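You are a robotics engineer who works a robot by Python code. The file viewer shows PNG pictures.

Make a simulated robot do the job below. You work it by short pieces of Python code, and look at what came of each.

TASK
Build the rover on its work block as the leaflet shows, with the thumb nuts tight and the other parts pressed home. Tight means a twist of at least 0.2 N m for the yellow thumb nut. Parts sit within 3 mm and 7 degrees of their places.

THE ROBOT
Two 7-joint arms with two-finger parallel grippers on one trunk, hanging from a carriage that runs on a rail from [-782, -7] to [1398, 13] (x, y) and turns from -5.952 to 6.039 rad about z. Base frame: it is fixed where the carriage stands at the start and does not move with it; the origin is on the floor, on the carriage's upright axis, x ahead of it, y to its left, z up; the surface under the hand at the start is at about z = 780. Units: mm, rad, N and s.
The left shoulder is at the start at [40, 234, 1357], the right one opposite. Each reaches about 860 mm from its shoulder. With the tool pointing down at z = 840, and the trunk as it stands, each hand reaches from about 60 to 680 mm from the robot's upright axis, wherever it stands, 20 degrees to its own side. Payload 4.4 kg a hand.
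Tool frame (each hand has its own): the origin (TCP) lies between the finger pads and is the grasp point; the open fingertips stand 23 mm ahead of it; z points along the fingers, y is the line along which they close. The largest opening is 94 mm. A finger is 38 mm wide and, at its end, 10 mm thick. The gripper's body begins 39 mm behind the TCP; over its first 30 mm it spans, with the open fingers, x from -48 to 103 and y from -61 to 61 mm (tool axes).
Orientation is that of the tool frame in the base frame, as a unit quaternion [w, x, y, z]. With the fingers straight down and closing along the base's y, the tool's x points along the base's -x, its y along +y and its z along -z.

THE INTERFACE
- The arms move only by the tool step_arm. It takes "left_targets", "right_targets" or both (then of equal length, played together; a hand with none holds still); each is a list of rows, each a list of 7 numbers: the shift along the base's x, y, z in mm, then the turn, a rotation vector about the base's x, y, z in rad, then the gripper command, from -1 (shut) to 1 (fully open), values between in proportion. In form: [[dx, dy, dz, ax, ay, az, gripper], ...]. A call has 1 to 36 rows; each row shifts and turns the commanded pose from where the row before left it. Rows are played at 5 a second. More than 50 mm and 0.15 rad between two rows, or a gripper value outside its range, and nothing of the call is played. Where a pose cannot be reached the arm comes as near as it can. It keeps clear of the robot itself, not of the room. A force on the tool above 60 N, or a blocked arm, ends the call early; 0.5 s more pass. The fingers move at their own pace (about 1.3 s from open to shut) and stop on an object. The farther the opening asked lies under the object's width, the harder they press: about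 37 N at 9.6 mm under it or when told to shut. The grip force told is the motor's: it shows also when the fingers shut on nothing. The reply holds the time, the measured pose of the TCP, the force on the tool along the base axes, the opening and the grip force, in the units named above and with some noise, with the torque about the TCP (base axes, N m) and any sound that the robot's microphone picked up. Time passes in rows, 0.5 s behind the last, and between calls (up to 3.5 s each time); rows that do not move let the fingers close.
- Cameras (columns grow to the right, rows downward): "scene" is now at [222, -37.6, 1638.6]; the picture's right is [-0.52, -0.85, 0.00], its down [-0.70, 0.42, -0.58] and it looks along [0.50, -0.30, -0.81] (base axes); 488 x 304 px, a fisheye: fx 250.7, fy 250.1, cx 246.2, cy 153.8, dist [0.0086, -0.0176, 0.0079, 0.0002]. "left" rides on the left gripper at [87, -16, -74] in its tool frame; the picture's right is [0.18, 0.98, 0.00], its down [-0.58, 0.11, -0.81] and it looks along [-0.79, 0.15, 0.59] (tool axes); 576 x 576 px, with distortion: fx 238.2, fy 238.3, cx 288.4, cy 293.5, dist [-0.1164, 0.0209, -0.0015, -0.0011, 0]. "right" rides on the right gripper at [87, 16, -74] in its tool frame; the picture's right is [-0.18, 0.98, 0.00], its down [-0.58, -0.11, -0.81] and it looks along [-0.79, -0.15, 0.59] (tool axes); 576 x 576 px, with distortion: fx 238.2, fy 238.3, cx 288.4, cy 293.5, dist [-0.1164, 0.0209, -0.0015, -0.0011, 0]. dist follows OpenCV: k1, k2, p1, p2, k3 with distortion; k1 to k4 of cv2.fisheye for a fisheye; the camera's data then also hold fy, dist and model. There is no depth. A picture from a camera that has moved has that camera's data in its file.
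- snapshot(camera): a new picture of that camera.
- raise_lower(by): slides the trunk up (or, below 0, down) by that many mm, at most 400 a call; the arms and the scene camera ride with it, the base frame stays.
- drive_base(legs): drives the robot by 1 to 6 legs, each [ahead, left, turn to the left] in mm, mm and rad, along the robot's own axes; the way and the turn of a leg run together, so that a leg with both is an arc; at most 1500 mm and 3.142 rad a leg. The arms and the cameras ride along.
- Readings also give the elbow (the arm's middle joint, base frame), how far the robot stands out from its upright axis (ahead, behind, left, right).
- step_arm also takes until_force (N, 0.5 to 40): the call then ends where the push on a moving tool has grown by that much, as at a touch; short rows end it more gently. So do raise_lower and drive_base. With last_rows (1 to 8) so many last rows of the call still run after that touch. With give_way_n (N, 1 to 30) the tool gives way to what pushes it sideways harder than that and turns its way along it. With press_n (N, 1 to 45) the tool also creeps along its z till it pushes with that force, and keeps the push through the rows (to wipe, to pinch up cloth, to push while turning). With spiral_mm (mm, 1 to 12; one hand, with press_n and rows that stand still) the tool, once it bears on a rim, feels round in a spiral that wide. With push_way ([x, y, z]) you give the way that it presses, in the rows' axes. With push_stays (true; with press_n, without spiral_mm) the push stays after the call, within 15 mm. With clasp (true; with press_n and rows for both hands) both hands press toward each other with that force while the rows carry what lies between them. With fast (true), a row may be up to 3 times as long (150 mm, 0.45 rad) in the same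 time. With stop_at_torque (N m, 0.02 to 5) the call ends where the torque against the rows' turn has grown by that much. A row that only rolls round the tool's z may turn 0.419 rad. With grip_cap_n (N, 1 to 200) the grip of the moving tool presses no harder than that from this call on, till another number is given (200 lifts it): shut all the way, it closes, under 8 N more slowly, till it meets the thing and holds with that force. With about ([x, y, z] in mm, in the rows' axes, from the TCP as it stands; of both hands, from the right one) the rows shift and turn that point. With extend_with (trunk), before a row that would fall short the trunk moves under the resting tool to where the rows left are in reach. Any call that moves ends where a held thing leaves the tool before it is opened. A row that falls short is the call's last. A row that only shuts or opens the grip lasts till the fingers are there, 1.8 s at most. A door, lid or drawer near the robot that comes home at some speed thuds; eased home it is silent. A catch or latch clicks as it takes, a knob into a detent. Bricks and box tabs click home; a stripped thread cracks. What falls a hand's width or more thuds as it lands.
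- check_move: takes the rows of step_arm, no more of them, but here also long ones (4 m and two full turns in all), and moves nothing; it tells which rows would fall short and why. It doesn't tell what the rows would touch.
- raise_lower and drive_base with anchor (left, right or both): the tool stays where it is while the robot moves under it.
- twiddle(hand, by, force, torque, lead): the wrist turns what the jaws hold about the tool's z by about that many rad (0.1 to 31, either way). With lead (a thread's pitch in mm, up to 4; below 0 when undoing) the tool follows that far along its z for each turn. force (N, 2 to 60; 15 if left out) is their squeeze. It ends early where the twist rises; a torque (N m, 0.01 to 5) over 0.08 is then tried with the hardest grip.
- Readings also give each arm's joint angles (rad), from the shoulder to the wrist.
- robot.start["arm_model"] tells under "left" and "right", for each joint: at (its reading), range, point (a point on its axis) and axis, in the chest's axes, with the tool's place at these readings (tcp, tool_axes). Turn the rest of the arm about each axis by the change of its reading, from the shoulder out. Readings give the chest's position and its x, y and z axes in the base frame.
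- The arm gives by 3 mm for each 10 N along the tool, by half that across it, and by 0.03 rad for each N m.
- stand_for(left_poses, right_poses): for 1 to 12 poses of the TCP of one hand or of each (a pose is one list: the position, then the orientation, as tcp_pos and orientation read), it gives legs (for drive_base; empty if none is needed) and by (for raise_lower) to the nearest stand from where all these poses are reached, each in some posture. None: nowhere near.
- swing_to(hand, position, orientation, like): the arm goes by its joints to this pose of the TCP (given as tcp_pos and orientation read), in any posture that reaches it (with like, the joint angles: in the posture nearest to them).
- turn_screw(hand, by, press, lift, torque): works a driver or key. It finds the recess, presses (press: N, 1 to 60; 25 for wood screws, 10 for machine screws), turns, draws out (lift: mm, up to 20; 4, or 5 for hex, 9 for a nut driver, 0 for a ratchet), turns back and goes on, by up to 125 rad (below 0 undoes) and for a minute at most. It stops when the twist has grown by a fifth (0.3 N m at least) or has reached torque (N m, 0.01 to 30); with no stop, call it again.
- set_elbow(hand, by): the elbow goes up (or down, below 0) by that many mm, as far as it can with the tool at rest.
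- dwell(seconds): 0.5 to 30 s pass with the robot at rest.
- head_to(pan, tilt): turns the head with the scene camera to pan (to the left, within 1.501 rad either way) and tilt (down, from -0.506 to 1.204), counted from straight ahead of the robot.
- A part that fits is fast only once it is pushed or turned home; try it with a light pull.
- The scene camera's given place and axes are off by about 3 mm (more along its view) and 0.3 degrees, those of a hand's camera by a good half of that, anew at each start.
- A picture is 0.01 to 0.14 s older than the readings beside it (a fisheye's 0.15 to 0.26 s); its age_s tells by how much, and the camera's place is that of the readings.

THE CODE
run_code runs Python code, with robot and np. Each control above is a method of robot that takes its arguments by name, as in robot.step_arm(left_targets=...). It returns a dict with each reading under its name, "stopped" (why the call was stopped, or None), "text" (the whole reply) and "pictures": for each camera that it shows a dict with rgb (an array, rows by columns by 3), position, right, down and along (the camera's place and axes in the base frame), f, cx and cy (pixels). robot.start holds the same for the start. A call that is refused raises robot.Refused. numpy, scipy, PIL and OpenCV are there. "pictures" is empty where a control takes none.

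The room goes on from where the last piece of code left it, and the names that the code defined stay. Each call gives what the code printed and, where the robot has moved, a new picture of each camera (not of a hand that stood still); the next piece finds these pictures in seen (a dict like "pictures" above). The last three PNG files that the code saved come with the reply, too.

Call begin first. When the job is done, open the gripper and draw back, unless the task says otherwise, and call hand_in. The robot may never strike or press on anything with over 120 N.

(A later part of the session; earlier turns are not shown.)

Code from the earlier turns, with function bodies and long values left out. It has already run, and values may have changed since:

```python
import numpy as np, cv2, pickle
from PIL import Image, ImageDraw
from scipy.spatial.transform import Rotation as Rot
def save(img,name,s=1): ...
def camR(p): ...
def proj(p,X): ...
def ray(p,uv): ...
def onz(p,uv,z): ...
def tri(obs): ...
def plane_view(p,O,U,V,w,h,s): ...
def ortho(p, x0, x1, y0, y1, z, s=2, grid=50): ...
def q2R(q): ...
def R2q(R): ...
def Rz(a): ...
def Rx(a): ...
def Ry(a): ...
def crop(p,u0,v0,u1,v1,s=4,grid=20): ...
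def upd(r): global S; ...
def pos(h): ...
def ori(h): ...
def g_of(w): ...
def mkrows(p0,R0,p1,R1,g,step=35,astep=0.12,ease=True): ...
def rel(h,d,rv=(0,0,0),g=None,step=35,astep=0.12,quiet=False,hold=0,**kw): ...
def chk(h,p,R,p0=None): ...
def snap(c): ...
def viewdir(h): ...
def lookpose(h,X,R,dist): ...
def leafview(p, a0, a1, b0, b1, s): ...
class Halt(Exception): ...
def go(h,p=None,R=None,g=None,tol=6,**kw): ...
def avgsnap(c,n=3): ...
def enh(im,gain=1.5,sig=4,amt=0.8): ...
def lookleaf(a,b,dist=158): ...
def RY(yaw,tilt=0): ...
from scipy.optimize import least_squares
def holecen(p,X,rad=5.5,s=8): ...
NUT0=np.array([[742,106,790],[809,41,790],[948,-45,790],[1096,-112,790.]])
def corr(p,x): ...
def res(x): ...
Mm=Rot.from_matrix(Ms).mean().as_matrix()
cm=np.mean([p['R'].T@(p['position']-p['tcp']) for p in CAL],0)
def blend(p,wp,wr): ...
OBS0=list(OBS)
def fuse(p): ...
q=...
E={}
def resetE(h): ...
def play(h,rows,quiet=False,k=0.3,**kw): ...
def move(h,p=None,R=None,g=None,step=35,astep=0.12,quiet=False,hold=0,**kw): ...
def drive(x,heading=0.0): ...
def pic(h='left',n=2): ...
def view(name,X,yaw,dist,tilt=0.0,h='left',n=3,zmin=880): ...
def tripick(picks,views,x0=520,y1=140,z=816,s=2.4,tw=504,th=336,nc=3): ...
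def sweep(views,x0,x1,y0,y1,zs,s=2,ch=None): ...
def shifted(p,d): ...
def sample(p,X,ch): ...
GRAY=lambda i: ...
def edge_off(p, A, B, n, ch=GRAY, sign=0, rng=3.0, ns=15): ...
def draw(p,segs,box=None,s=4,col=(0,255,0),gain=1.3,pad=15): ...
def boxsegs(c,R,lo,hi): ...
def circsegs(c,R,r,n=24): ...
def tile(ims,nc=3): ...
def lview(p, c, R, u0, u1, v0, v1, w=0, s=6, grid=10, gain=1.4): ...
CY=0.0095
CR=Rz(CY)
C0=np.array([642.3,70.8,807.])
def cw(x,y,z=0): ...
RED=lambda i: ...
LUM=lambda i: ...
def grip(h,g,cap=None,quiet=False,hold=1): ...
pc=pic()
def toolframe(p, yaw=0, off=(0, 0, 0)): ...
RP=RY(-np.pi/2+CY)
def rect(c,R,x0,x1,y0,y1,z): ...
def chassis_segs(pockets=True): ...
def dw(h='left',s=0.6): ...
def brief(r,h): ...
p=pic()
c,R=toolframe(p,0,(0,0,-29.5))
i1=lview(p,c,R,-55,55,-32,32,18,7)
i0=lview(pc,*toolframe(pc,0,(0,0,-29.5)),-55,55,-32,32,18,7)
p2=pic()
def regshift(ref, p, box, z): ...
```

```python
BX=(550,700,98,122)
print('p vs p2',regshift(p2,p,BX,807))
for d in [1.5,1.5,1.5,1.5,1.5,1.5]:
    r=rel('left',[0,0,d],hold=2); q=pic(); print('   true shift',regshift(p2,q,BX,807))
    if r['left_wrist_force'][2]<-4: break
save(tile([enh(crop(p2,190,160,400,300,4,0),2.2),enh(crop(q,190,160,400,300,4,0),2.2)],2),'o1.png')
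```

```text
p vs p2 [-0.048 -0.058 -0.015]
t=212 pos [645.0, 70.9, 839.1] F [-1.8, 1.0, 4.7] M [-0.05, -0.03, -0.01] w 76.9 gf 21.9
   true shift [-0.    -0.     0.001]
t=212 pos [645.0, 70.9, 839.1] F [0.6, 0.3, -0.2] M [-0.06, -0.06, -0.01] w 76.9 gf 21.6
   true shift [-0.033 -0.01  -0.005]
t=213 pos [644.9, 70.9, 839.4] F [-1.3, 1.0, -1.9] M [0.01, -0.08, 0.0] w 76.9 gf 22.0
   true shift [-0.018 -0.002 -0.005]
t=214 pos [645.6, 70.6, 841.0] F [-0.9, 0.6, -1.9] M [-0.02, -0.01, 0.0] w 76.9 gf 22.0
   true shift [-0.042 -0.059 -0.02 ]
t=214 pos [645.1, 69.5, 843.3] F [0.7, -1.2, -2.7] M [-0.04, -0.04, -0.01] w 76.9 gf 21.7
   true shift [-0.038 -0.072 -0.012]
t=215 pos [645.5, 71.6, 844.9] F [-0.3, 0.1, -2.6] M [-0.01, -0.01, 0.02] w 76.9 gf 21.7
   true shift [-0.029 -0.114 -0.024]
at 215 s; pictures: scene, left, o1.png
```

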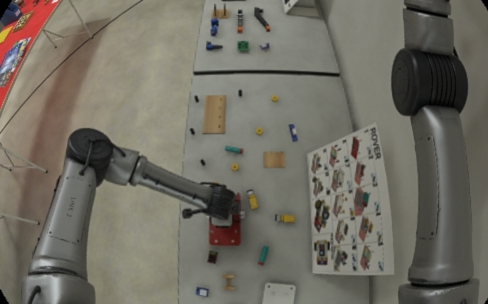

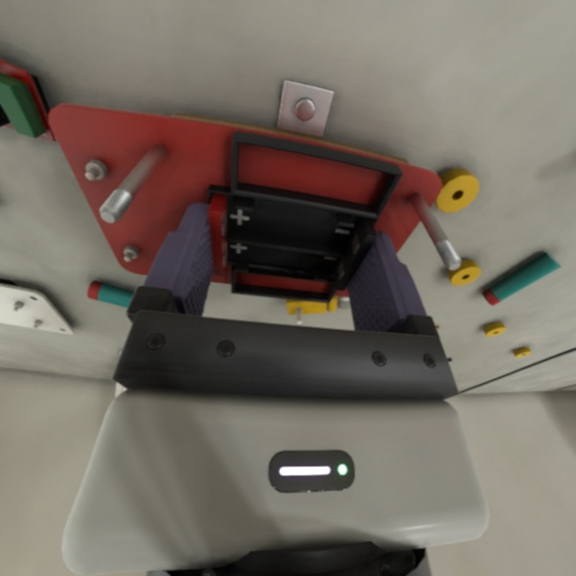

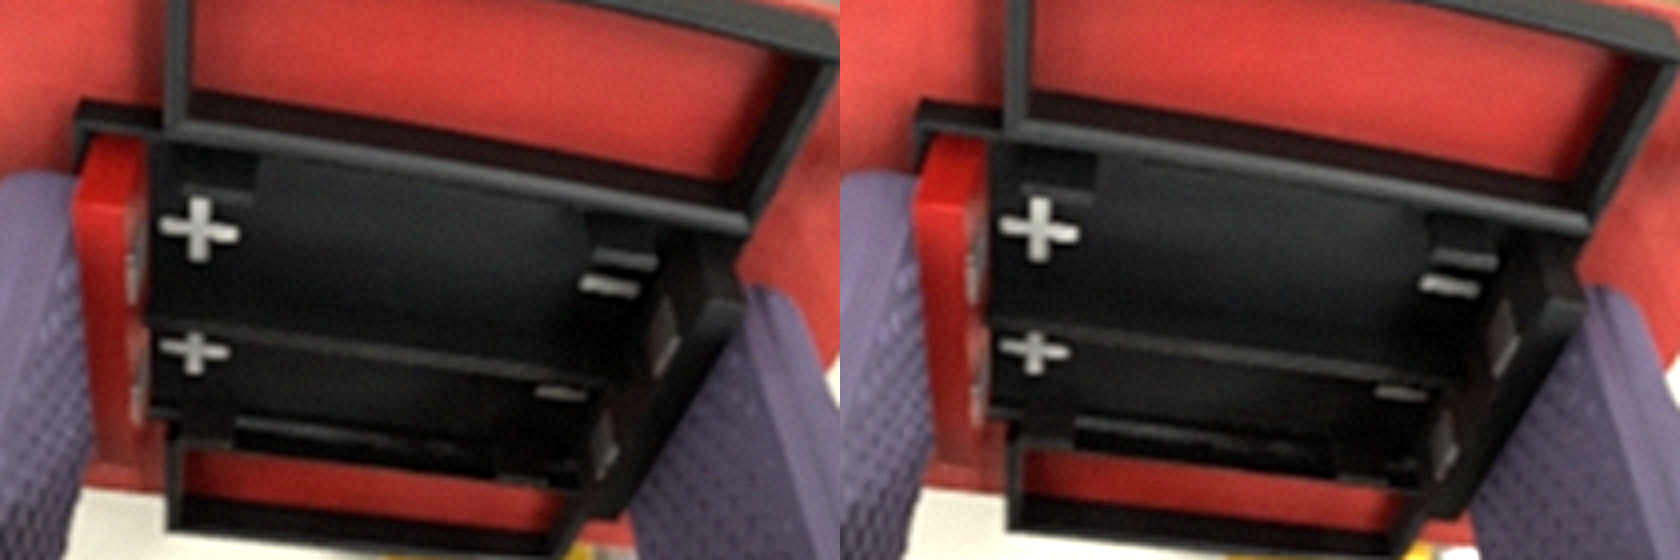

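```python
for i in range(9):
    r=rel('left',[0,0,-1.5],hold=2)
    if r['left_wrist_force'][2]>6: break
q=pic(); print('table shift',regshift(p2,q,(720,760,90,125),790))
for i in range(5):
    r=rel('left',[0,0,1.0],hold=2)
    if r['left_wrist_force'][2]<3: break
grip('left',g_of(86))
rel('left',[0,0,70],step=15); resetE('left')
CH2=[]
for i,(X,yaw,dist,tilt) in enumerate([(cw(-10,0,8),-1.57,220,0.3),(cw(-10,0,8),-1.57,240,-0.7),(cw(-10,0,8),0,250,-0.6)]):
    CH2.append(view('c2%d'%i,X,yaw,dist,tilt,zmin=900))
hs=boxsegs(cw(2.8,0,0),CR,(-38.5,-21.5,0),(38.5,21.5,18))
save(tile([draw(p,chassis_segs()+hs,s=4) for p in CH2],2),'o1.png')
```

```text
t=216 pos [643.9, 70.3, 842.7] F [-0.3, 0.1, -2.2] M [0.01, -0.05, 0.01] w 76.9 gf 22.0
t=216 pos [644.1, 71.2, 841.7] F [0.2, -0.5, -1.5] M [0.02, 0.0, 0.0] w 76.9 gf 22.1
t=217 pos [644.9, 70.4, 840.5] F [-0.3, -0.7, -2.2] M [-0.02, -0.02, 0.02] w 76.9 gf 21.2
t=218 pos [644.6, 69.8, 839.5] F [0.6, 0.6, 1.8] M [-0.07, -0.07, 0.0] w 76.9 gf 21.7
t=218 pos [644.6, 69.8, 839.5] F [-1.3, 1.0, 5.7] M [-0.07, -0.06, -0.02] w 76.9 gf 21.7
t=219 pos [644.7, 69.8, 839.5] F [-2.6, 1.2, 8.8] M [-0.06, -0.04, 0.0] w 76.9 gf 21.9
table shift [ 0.227 -0.241 -0.672]
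t=220 pos [644.7, 69.8, 839.5] F [-1.7, 1.5, 8.2] M [-0.05, -0.04, -0.01] w 76.9 gf 21.7
t=221 pos [644.7, 69.8, 839.5] F [-0.7, 0.8, 4.7] M [-0.01, -0.07, 0.02] w 76.9 gf 21.9
t=221 pos [644.7, 69.7, 839.5] F [-0.1, -1.0, 0.9] M [-0.05, -0.04, 0.04] w 76.9 gf 21.5
t=222 pos [644.7, 69.8, 839.6] F [0.9, -0.3, -0.3] M [0.0, 0.01, 0.06] w 86.2 gf 0.1
t=224 pos [643.7, 70.6, 909.5] F [0.4, -0.1, 0.4] M [0.0, 0.01, 0.01] w 86.2 gf 0.1
at 231 s; pictures: scene, left
```

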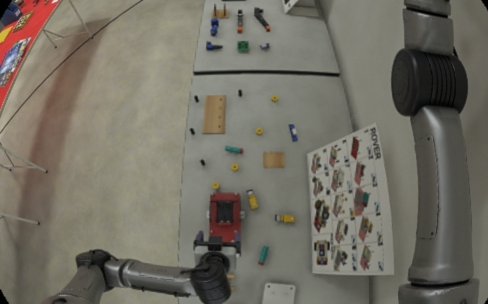

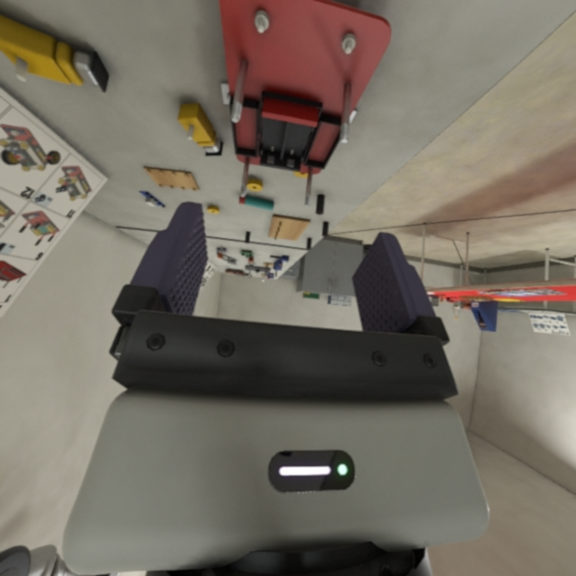

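View /workdir/runs/start0/o1.png

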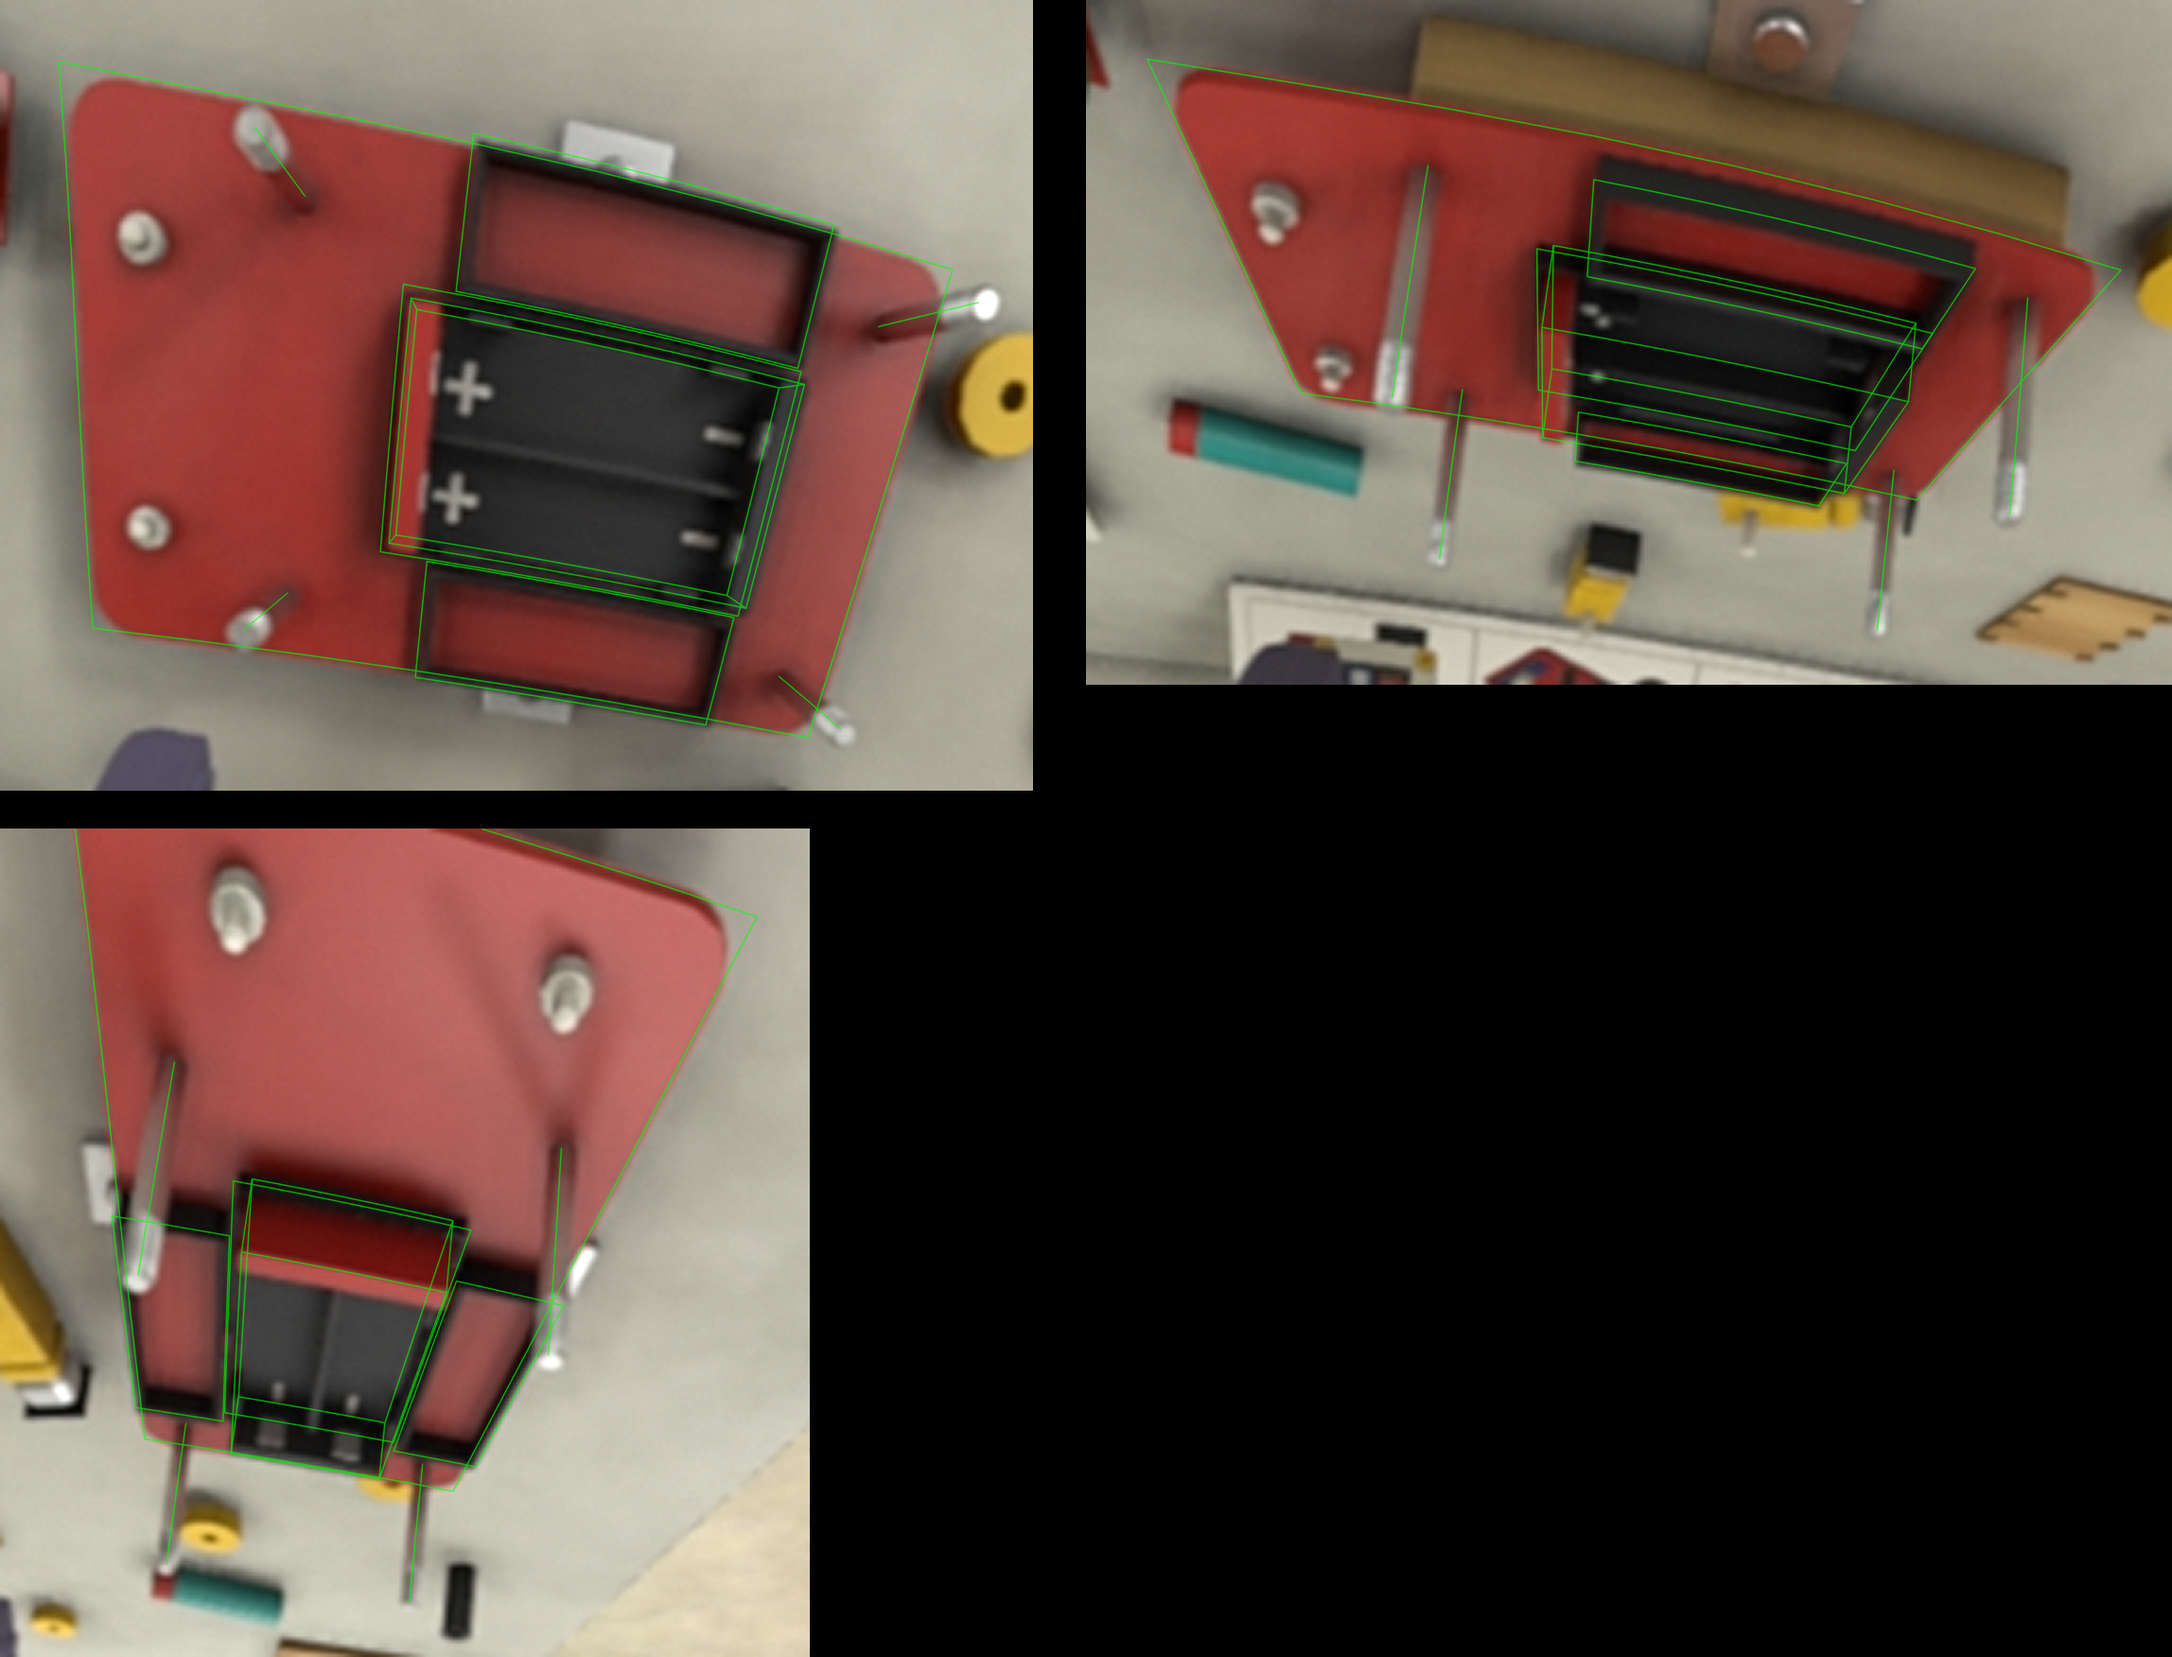

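```python
go('left',[640,60,980],RY(0),g=1,quiet=True)
drive(440)
rng=np.random.default_rng(1)
CAL2=[]
B=np.array([809,41.3,790.])
yaws=[0,0.5,1.0,1.5,1.2,0.7,0.2,-0.3,-0.8,-1.3,-1.8,-2.3,-2.8,-3.3,-3.7,-3.1,-2.6,-2.0,-1.57,-1.0,-0.5,0]
go('left',[809,41,900],RY(0),quiet=True)
for i,yaw in enumerate(yaws):
    hgt=[836,850,870,836,900][i%5]; tilt=[0,0.25,-0.3,0,0.1][i%5]
    R=RY(yaw,tilt); off=Rz(yaw)@np.array([[0,0,0],[45,10,0],[-20,-15,0],[25,-10,0],[20,25,0]][i%5])
    go('left',np.r_[(B+off)[:2],hgt+(8 if tilt else 0)],R,hold=2,quiet=True)
    p=avgsnap('left',2); p['tcp0']=pos('left'); p['R0']=ori('left'); p['E']=[E['left'][0].copy(),E['left'][1].copy()]
    p['tcp']=0.5*(p['tcp0']+p['E'][0]); p['R']=Rot.from_matrix([p['E'][1],p['R0']]).mean().as_matrix()
    CAL2.append(p)
OBS=[(blend(p,0.5,0.5),j,uv,i) for p,j,uv,i in OBS0]
for i,p in enumerate(CAL2):
    q=blend(p,0.6,0.5)
    for j,X in enumerate(NUT0):
        uv=proj(q,X)
        if not(8<uv[0]<568 and 8<uv[1]<300): continue
        if np.linalg.norm(X-q['position'])>260: continue
        c,y=holecen(q,X)
        if c is None or y<40 or np.linalg.norm(c-X)>4: continue
        OBS.append((q,j,proj(q,c),100+i))
def res(x):
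    P=x[6:].reshape(-1,3); o=[]
    for p,j,uv,i in OBS: 
        sg=np.hypot(0.25,0.35*260/np.linalg.norm(P[j]-p['position']))
        o+=list((proj(corr(p,x),P[j])-uv)/sg)
    o+=list(x[:3]/1.7)+list(x[3:6]/0.003)+list((P-NUT0).ravel()/10)
    return np.array(o)
s=least_squares(res,np.r_[np.zeros(6),NUT0.ravel()],x_scale=np.r_[1,1,1,.003,.003,.003,np.ones(12)],loss='soft_l1',f_scale=2)
print(len(OBS),np.sqrt(np.mean(s.fun[:2*len(OBS)]**2)),s.x[:3],s.x[3:6]*1000,s.x[6:].reshape(-1,3)); print(np.sqrt(np.diag(np.linalg.inv(s.jac.T@s.jac)))*np.r_[1,1,1,1e3,1e3,1e3,np.ones(12)])
print(np.round(s.fun[2*len(OBS0):2*len(OBS)].reshape(-1,2).T,1))
```

```text
base [442.8, 5.0, -0.002] None
78 0.9199836416660867 [-0.114  0.275  0.953] [ 0.642 -2.078 -0.12 ] [[ 742.193  105.846  791.901]
 [ 808.766   41.407  791.748]
 [ 948.251  -45.629  792.1  ]
 [1095.287 -111.387  791.417]]
[0.166 0.246 0.299 0.735 0.928 0.808 0.11  0.114 0.259 0.077 0.079 0.276 0.216 0.211 0.332 0.578 0.534 0.759]
[[ 0.5  0.7  0.2  0.1 -0.2  0.6 -0.1 -1.2 -0.2 -0.6 -1.2 -0.  -0.9 -2.4 -0.9 -0.6 -0.1  0.1 -0.8 -0.7 -0.1 -0.3  1.8  1.4  0.6  1.   0.9 -0.4 -0.7  2.3  1.9
  -1.9 -0.8 -1.3 -2.  -0.7 -0.6 -0.6 -0.3 -0.6  0.2 -0.4 -0.2]
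 [-0.3 -0.   1.1  1.3  1.5 -0.6 -1.1 -0.7  1.  -0.2 -0.4 -0.3 -0.4  0.5 -1.9 -0.7  1.6  1.4  0.5  0.3 -1.9 -1.7 -0.8 -0.3 -0.1  0.3  0.1  0.2  0.3  1.3  1.3
  -1.1  0.2 -0.1 -0.9 -0.2 -0.5  1.3  0.8  0.6  0.9 -0.2  0.4]]
at 276 s; pictures: scene, right, left
```

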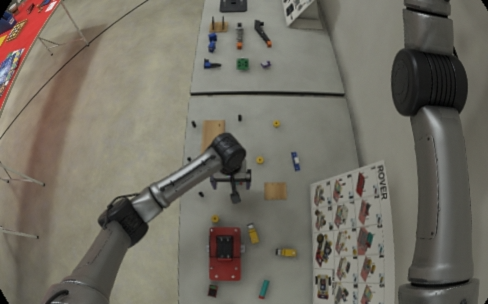

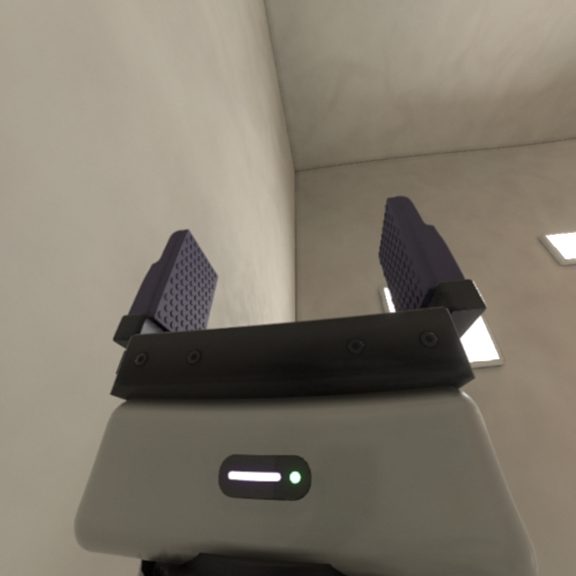

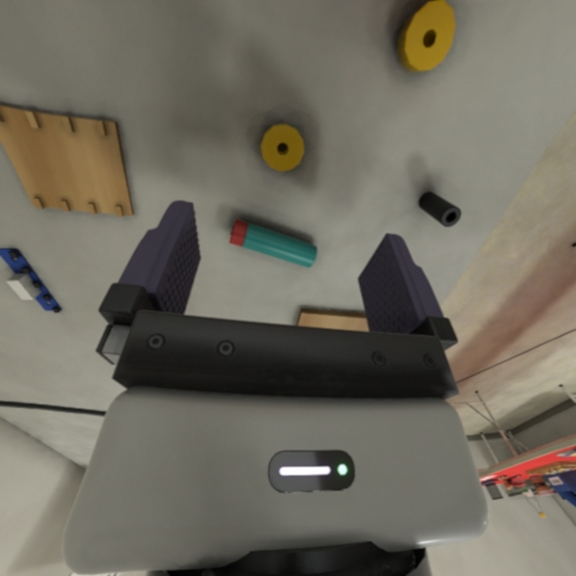

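```python
XC=s.x[:6].copy(); Mc=Rot.from_rotvec(XC[3:]).as_matrix()@Mm; cc=cm+Mm.T@XC[:3]
C0[2]=809.3
def save(img,name,s=1):
    if s!=1: img=cv2.resize(img,None,fx=s,fy=s,interpolation=cv2.INTER_CUBIC)
    k=min(1,1700/img.shape[1],1250/img.shape[0])
    if k<1: img=cv2.resize(img,None,fx=k,fy=k,interpolation=cv2.INTER_AREA)
    Image.fromarray(img).save(name)
Kc=np.array([873.5,45.5,780]); Ky=np.arctan2(65,13); KR=Rz(Ky)
KV=[view('k%d'%i,Kc+[0,0,9],yaw,dist,tilt,zmin=850) for i,(yaw,dist,tilt) in enumerate([(Ky-np.pi/2,165,0.25),(Ky-np.pi/2,180,-0.3),(Ky-np.pi,170,0.25)])]
def cylsegs(c,R,x0,x1,r,z):
    Rc=R@Ry(np.pi/2); return circsegs(c+R@np.array([x0,0,z]),Rc,r)+circsegs(c+R@np.array([x1,0,z]),Rc,r)
save(tile([lview(p,Kc,KR,-42,42,-18,18,9,8,5) for p in KV]+[draw(p,cylsegs(Kc,KR,-32.5,32.5,9,9),s=5) for p in KV[:2]],2),'o1.png')
print([KR.T@(p['position']-Kc) for p in KV])
```

```text
[array([ -9.779,   8.692, 173.069]), array([-10.543, 100.297, 156.72 ]), array([  8.684,   9.191, 177.261])]
at 283 s; pictures: scene, left, o1.png
```

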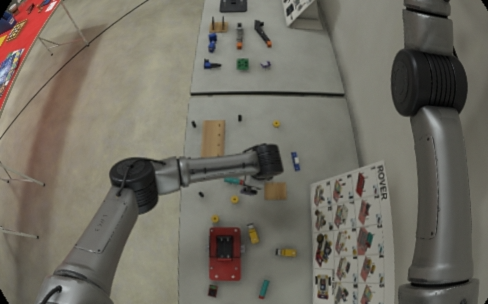

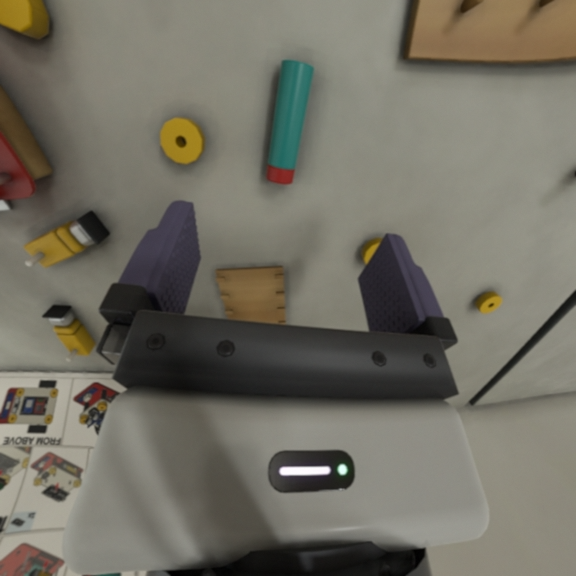

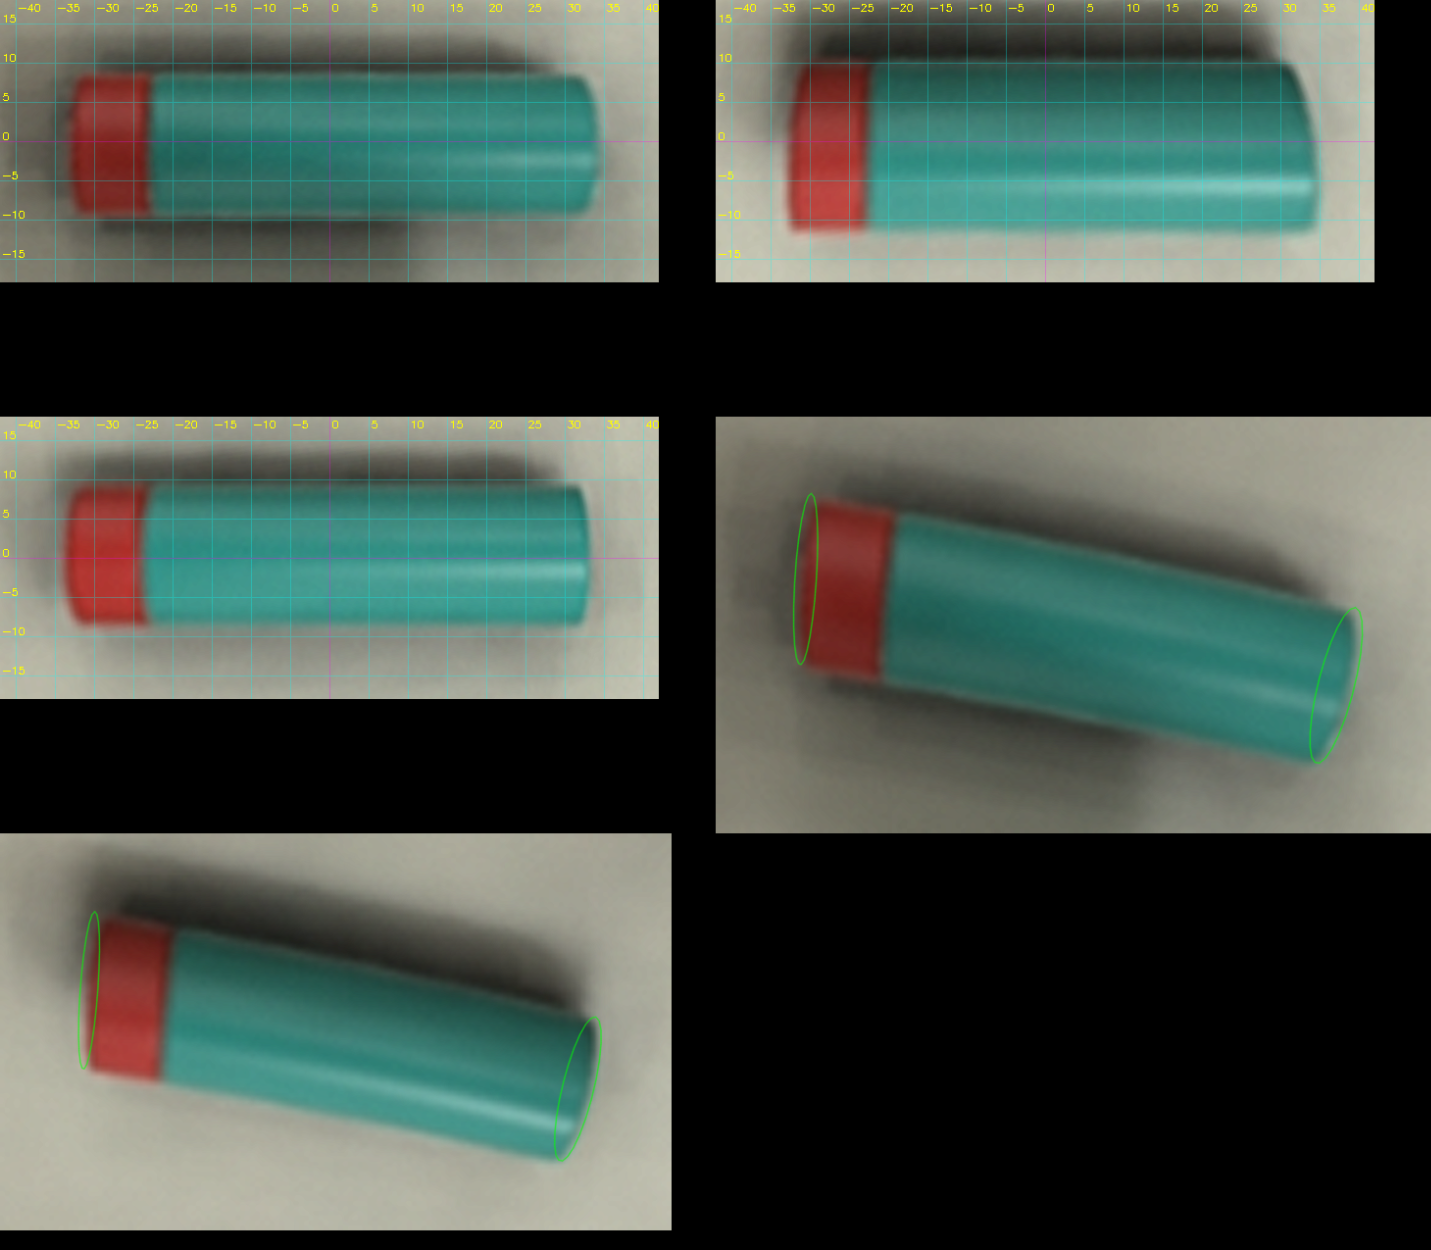

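```python
R=RY(Ky-np.pi/2)
go('left',[Kc[0],Kc[1],850],R,g=g_of(78),quiet=True)
go('left',[Kc[0],Kc[1],826],R,step=12,hold=1,quiet=True)
p=pic(); i0=draw(p,cylsegs(Kc,KR,-32,32,9,9),s=4)
def present(p,X,test):
    uv=np.round(proj(p,X)).astype(int); c=p['rgb'][uv[1]-1:uv[1]+2,uv[0]-1:uv[0]+2].reshape(-1,3).mean(0)
    if not test(c): save(p['rgb'],'missing.png'); raise Halt('part not where expected %s'%c)
TEAL=lambda c:c[1]>c[0]*1.4; YEL=lambda c:c[0]>c[2]*1.8 and c[1]>c[2]*1.5; REDT=lambda c:c[0]>1.6*c[1]; DARK=lambda c:c.max()<65
present(p,Kc+KR@[25,0,12],TEAL); present(p,Kc+KR@[-27,0,12],REDT)
go('left',[Kc[0],Kc[1],815.0],R,step=5,until_force=5)
grip('left',-1,cap=18)
pb=pic()
rel('left',[0,0,25],step=8,hold=1)
pc=pic(); c,Rt=toolframe(pc,0,(0,0,-35))
save(tile([i0,draw(pc,cylsegs(c,Rt,-32,32,9,9),s=4),lview(pb,*toolframe(pb,0,(0,0,-35)),-42,42,-22,22,9,8,5),lview(pc,c,Rt,-42,42,-22,22,9,8,5)],2),'o1.png')
```

```text
t=289 pos [873.3, 47.0, 815.7] F [0.8, -0.3, 0.3] M [-0.03, -0.03, 0.01] w 77.6 gf 0.1
t=290 pos [873.2, 46.9, 815.6] F [-1.0, -0.1, 0.5] M [-0.05, -0.02, -0.01] w 64.5 gf 16.7
t=292 pos [874.2, 45.4, 839.1] F [0.4, 0.5, -0.8] M [-0.03, -0.01, -0.03] w 64.5 gf 16.2
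at 292 s; pictures: scene, left, o1.png
```

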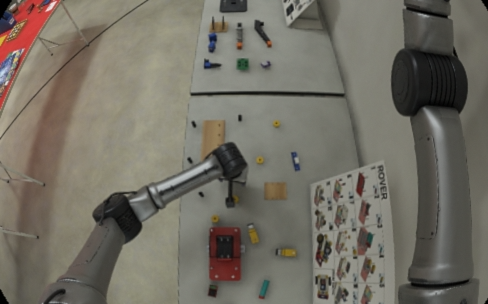

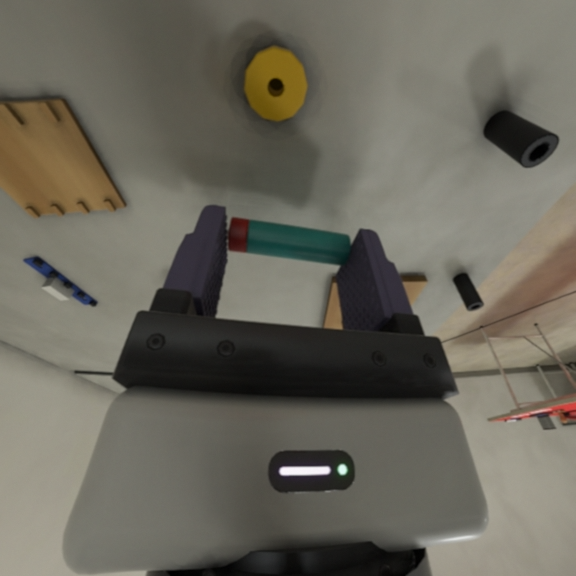

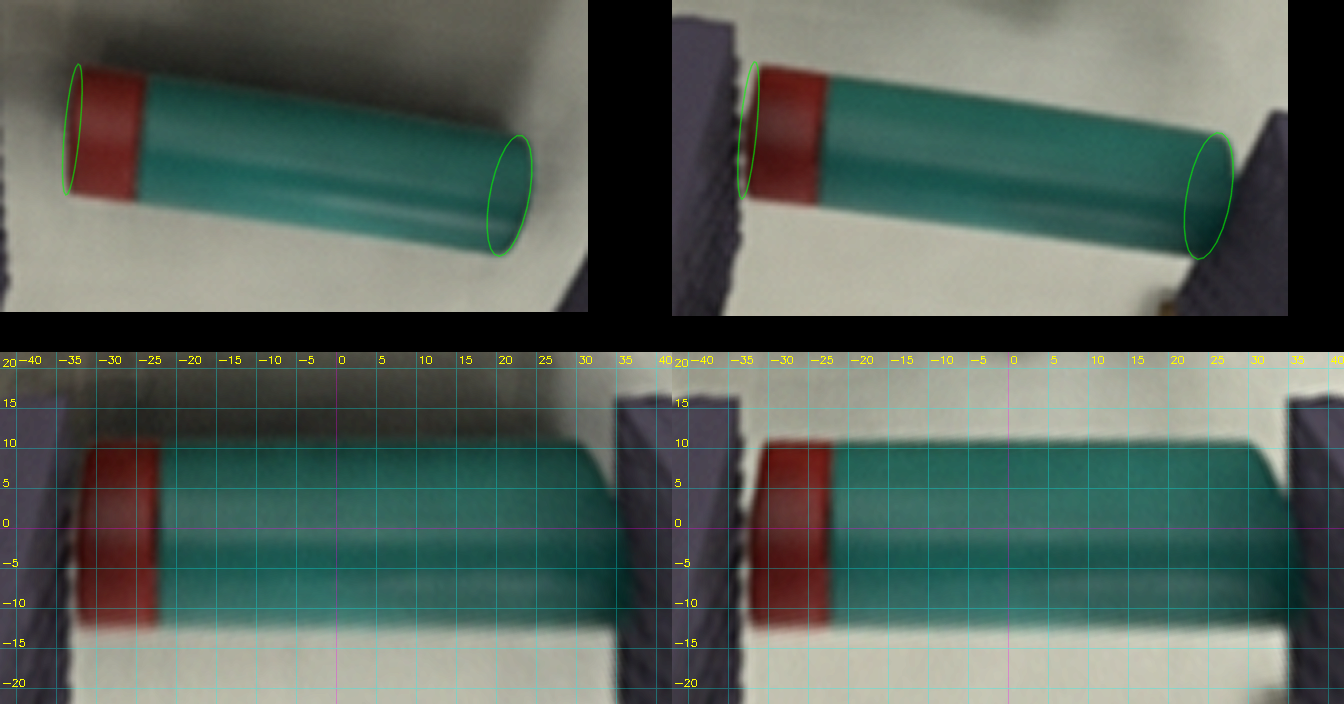

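```python
go('left',[850,45,925],RP,quiet=True)
drive(330)
t=cw(2.8,-9.75)
go('left',[t[0],t[1],920],RP,quiet=True)
go('left',[t[0],t[1],866],RP,step=15,hold=2)
p=pic(); c,Rt=toolframe(p,0,(0,0,-35))
hs=rect(C0,CR,2.8-38.5,2.8-33.5,-21.5,21.5,18)+rect(C0,CR,2.8+33.5,2.8+38.5,-21.5,21.5,18)
save(draw(p,chassis_segs()+hs,s=4),'o1.png'); save(lview(p,cw(2.8,0),CR,-45,45,-35,35,18,10,5,2.0),'o2.png'); print(CR.T@(p['tcp']-C0))
```

```text
base [333.9, 4.6, 0.0] None
t=299 pos [645.0, 61.3, 864.6] F [-0.7, -0.5, 0.3] M [0.0, -0.02, 0.01] w 64.5 gf 16.0
[ 2.672 -9.753 55.638]
at 299 s; pictures: scene, right, left, o1.png, o2.png
```

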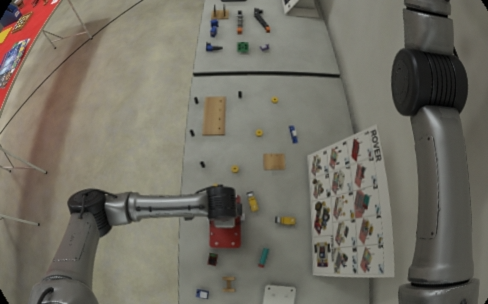

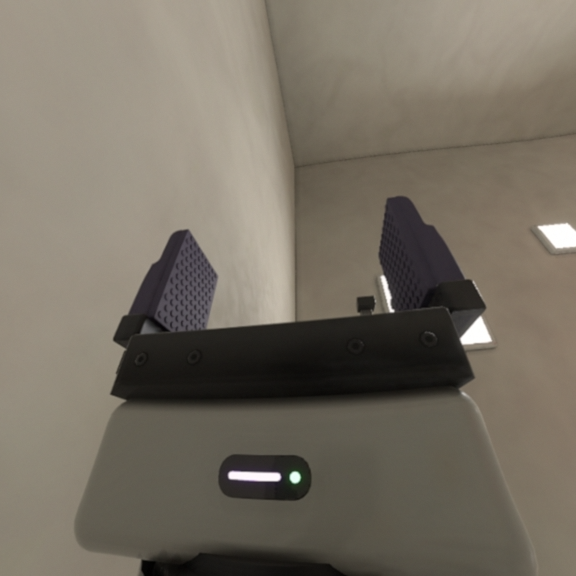

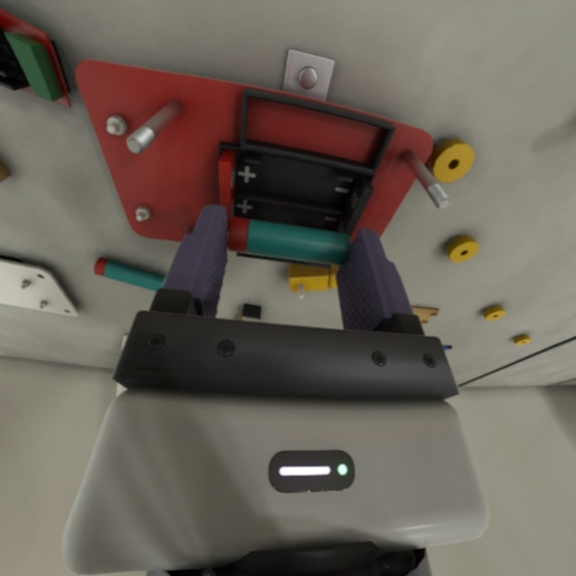

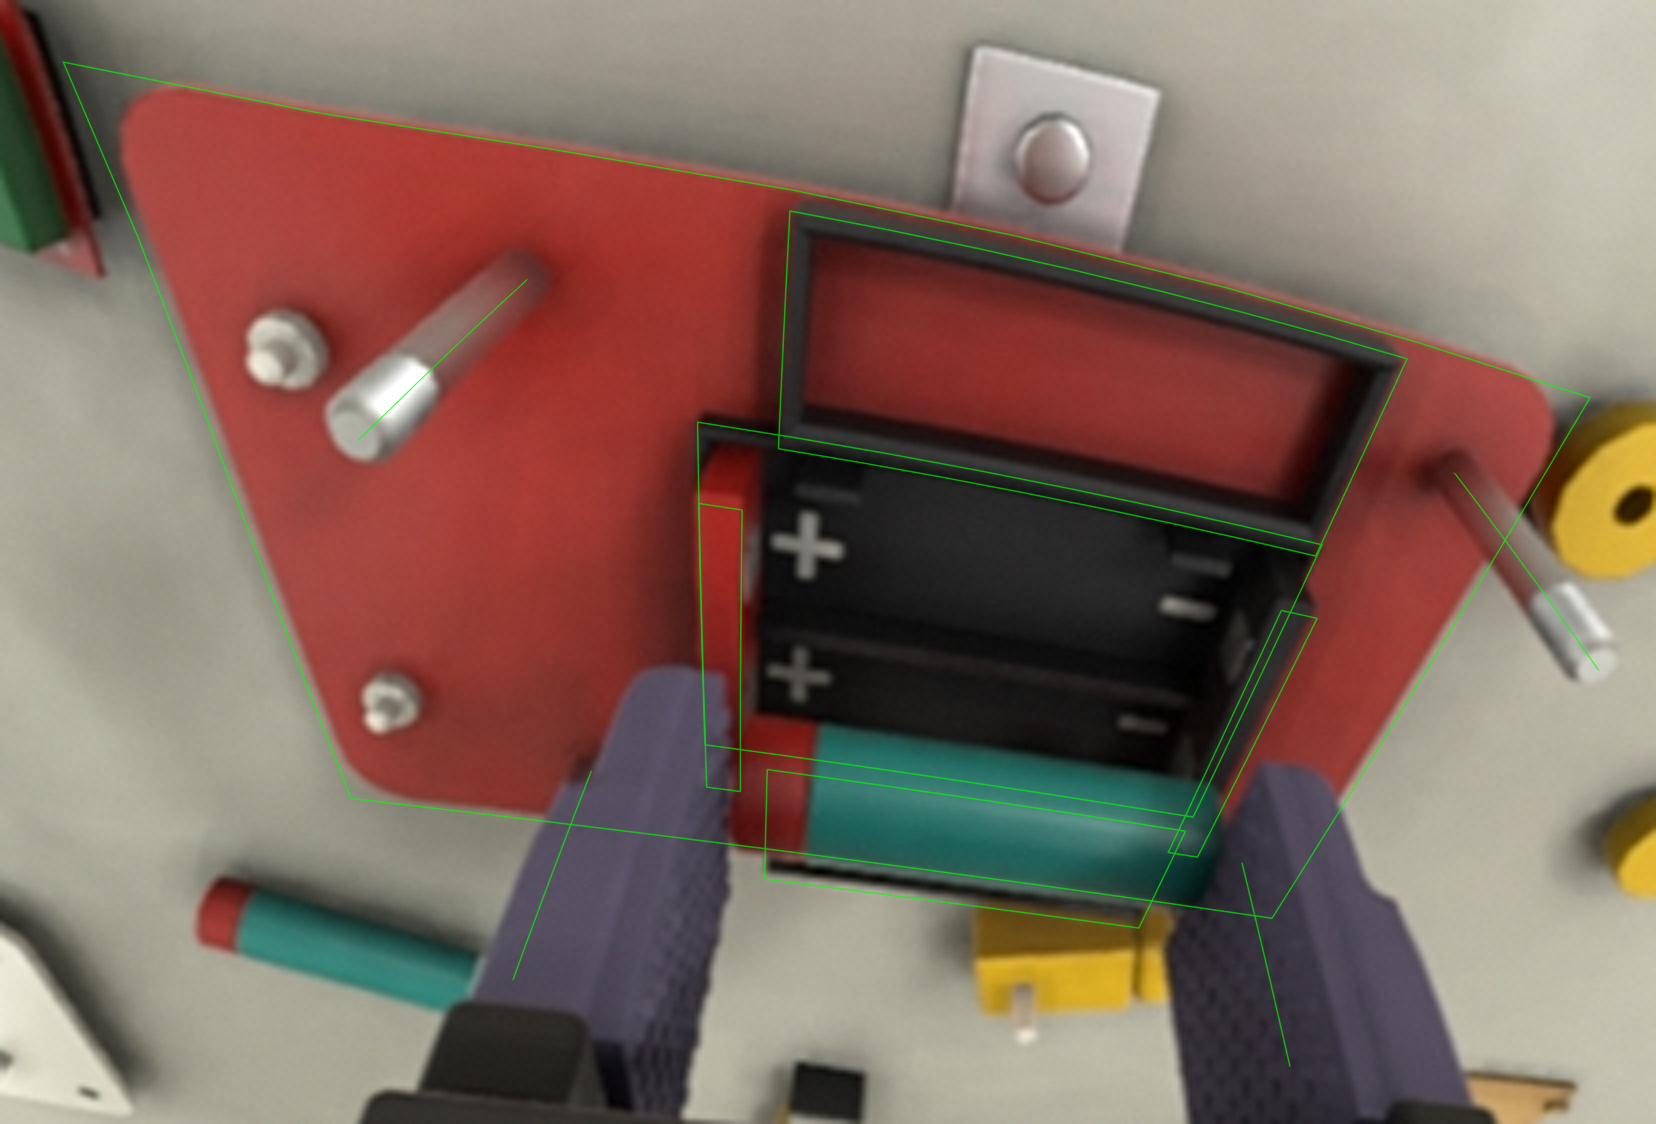

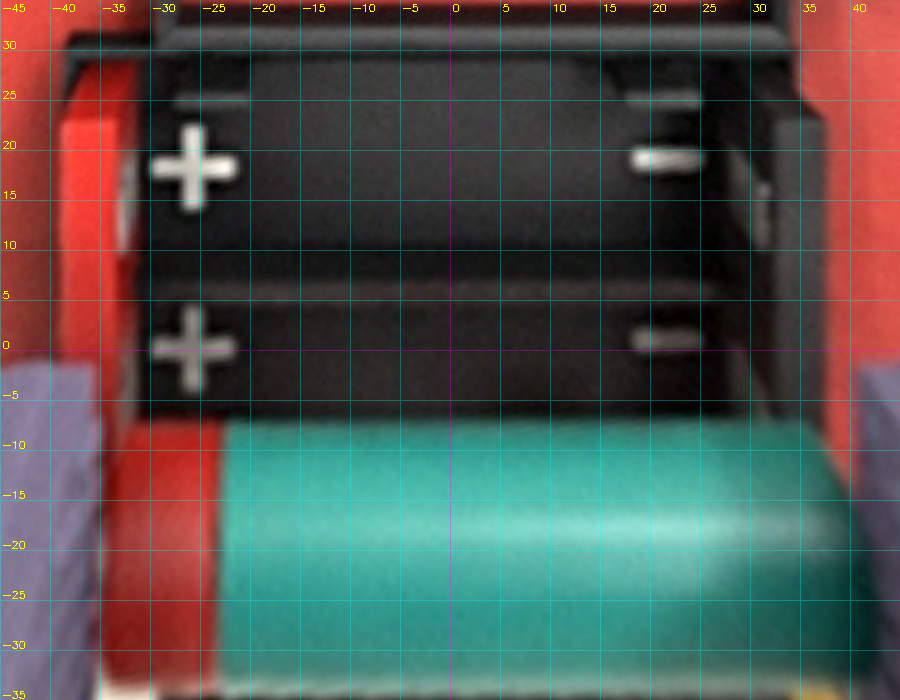

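```python
rel('left',[-0.5,0,0],quiet=True)
r=rel('left',[0,0,-20],step=1.0,until_force=4); dw()
p=pic(); save(enh(crop(p,180,130,420,300,5,0),1.8),'o1.png')
```

```text
t=303 pos [645.1, 59.6, 853.0] F [0.0, -0.1, 0.1] M [0.0, 0.0, 0.0] w 64.5 gf 16.1 STOP: stopped in row 16 (left hand): touch
t=304 pos [643.8, 61.7, 852.5] F [0.8, -1.5, -0.1] M [-0.03, 0.02, 0.02] w 64.5 gf 16.5
at 304 s; pictures: scene, left, o1.png
```

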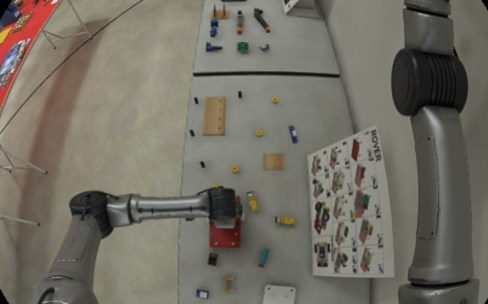

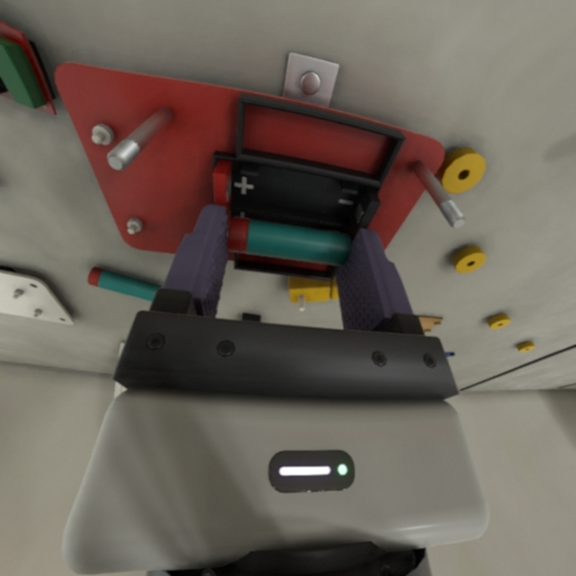

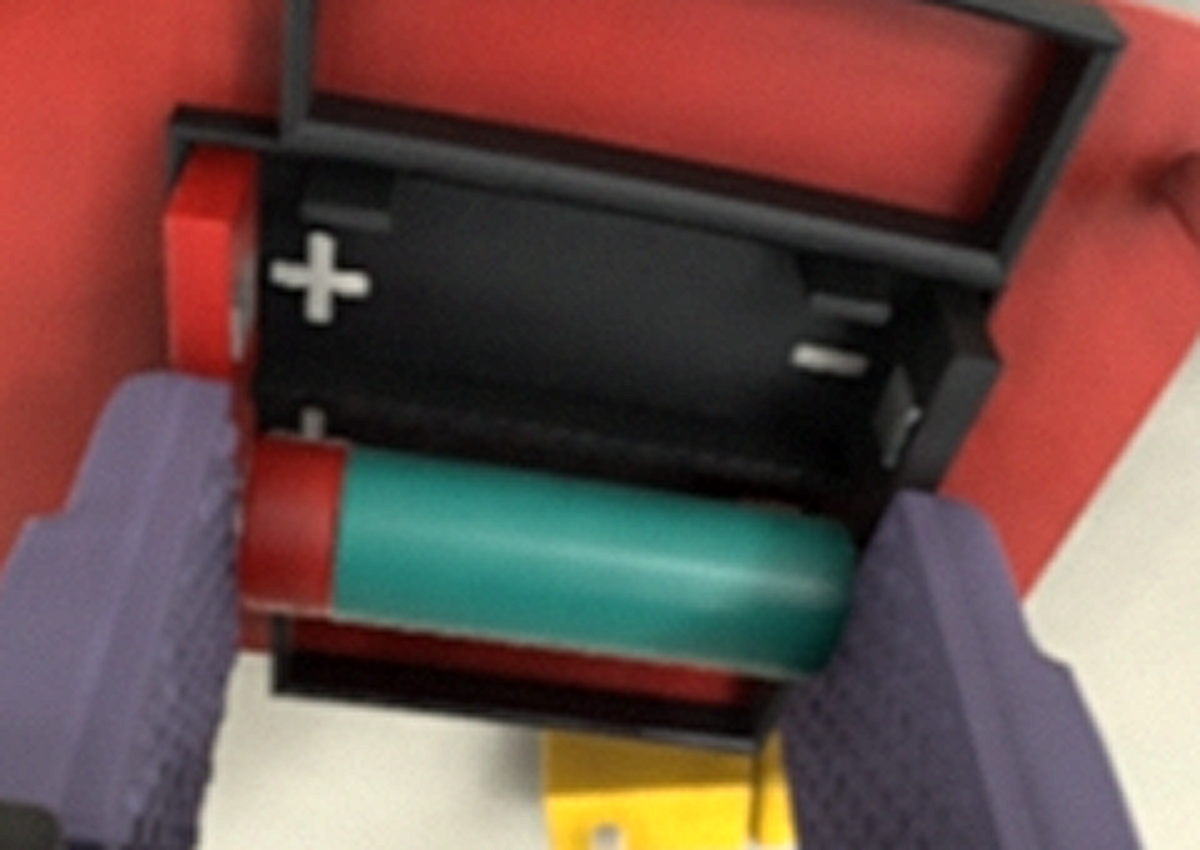

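```python
grip('left',g_of(72))
rel('left',[0,0,25],step=10,quiet=True)
p=pic(); i0=enh(crop(p,190,110,410,280,4,0),1.6)
t=cw(2.8,-10)
RQ=RY(CY)   # finger width along the cell
go('left',[t[0],t[1],900],RP,g=-1,quiet=True,hold=3)
go('left',[t[0],t[1],900],RQ,quiet=True)
go('left',[t[0],t[1],866],RQ,step=12,hold=1)
p=pic(); save(tile([i0,enh(crop(p,190,110,410,280,4,0),1.6)],2),'o1.png')
```

```text
t=305 pos [643.8, 61.8, 852.5] F [-0.2, -0.6, 0.5] M [0.01, -0.03, 0.03] w 72.1 gf 0.0
t=312 pos [644.8, 60.8, 867.0] F [0.4, -1.1, -0.8] M [-0.02, 0.0, -0.01] w 0.9 gf 0.1
at 313 s; pictures: scene, left, o1.png
```

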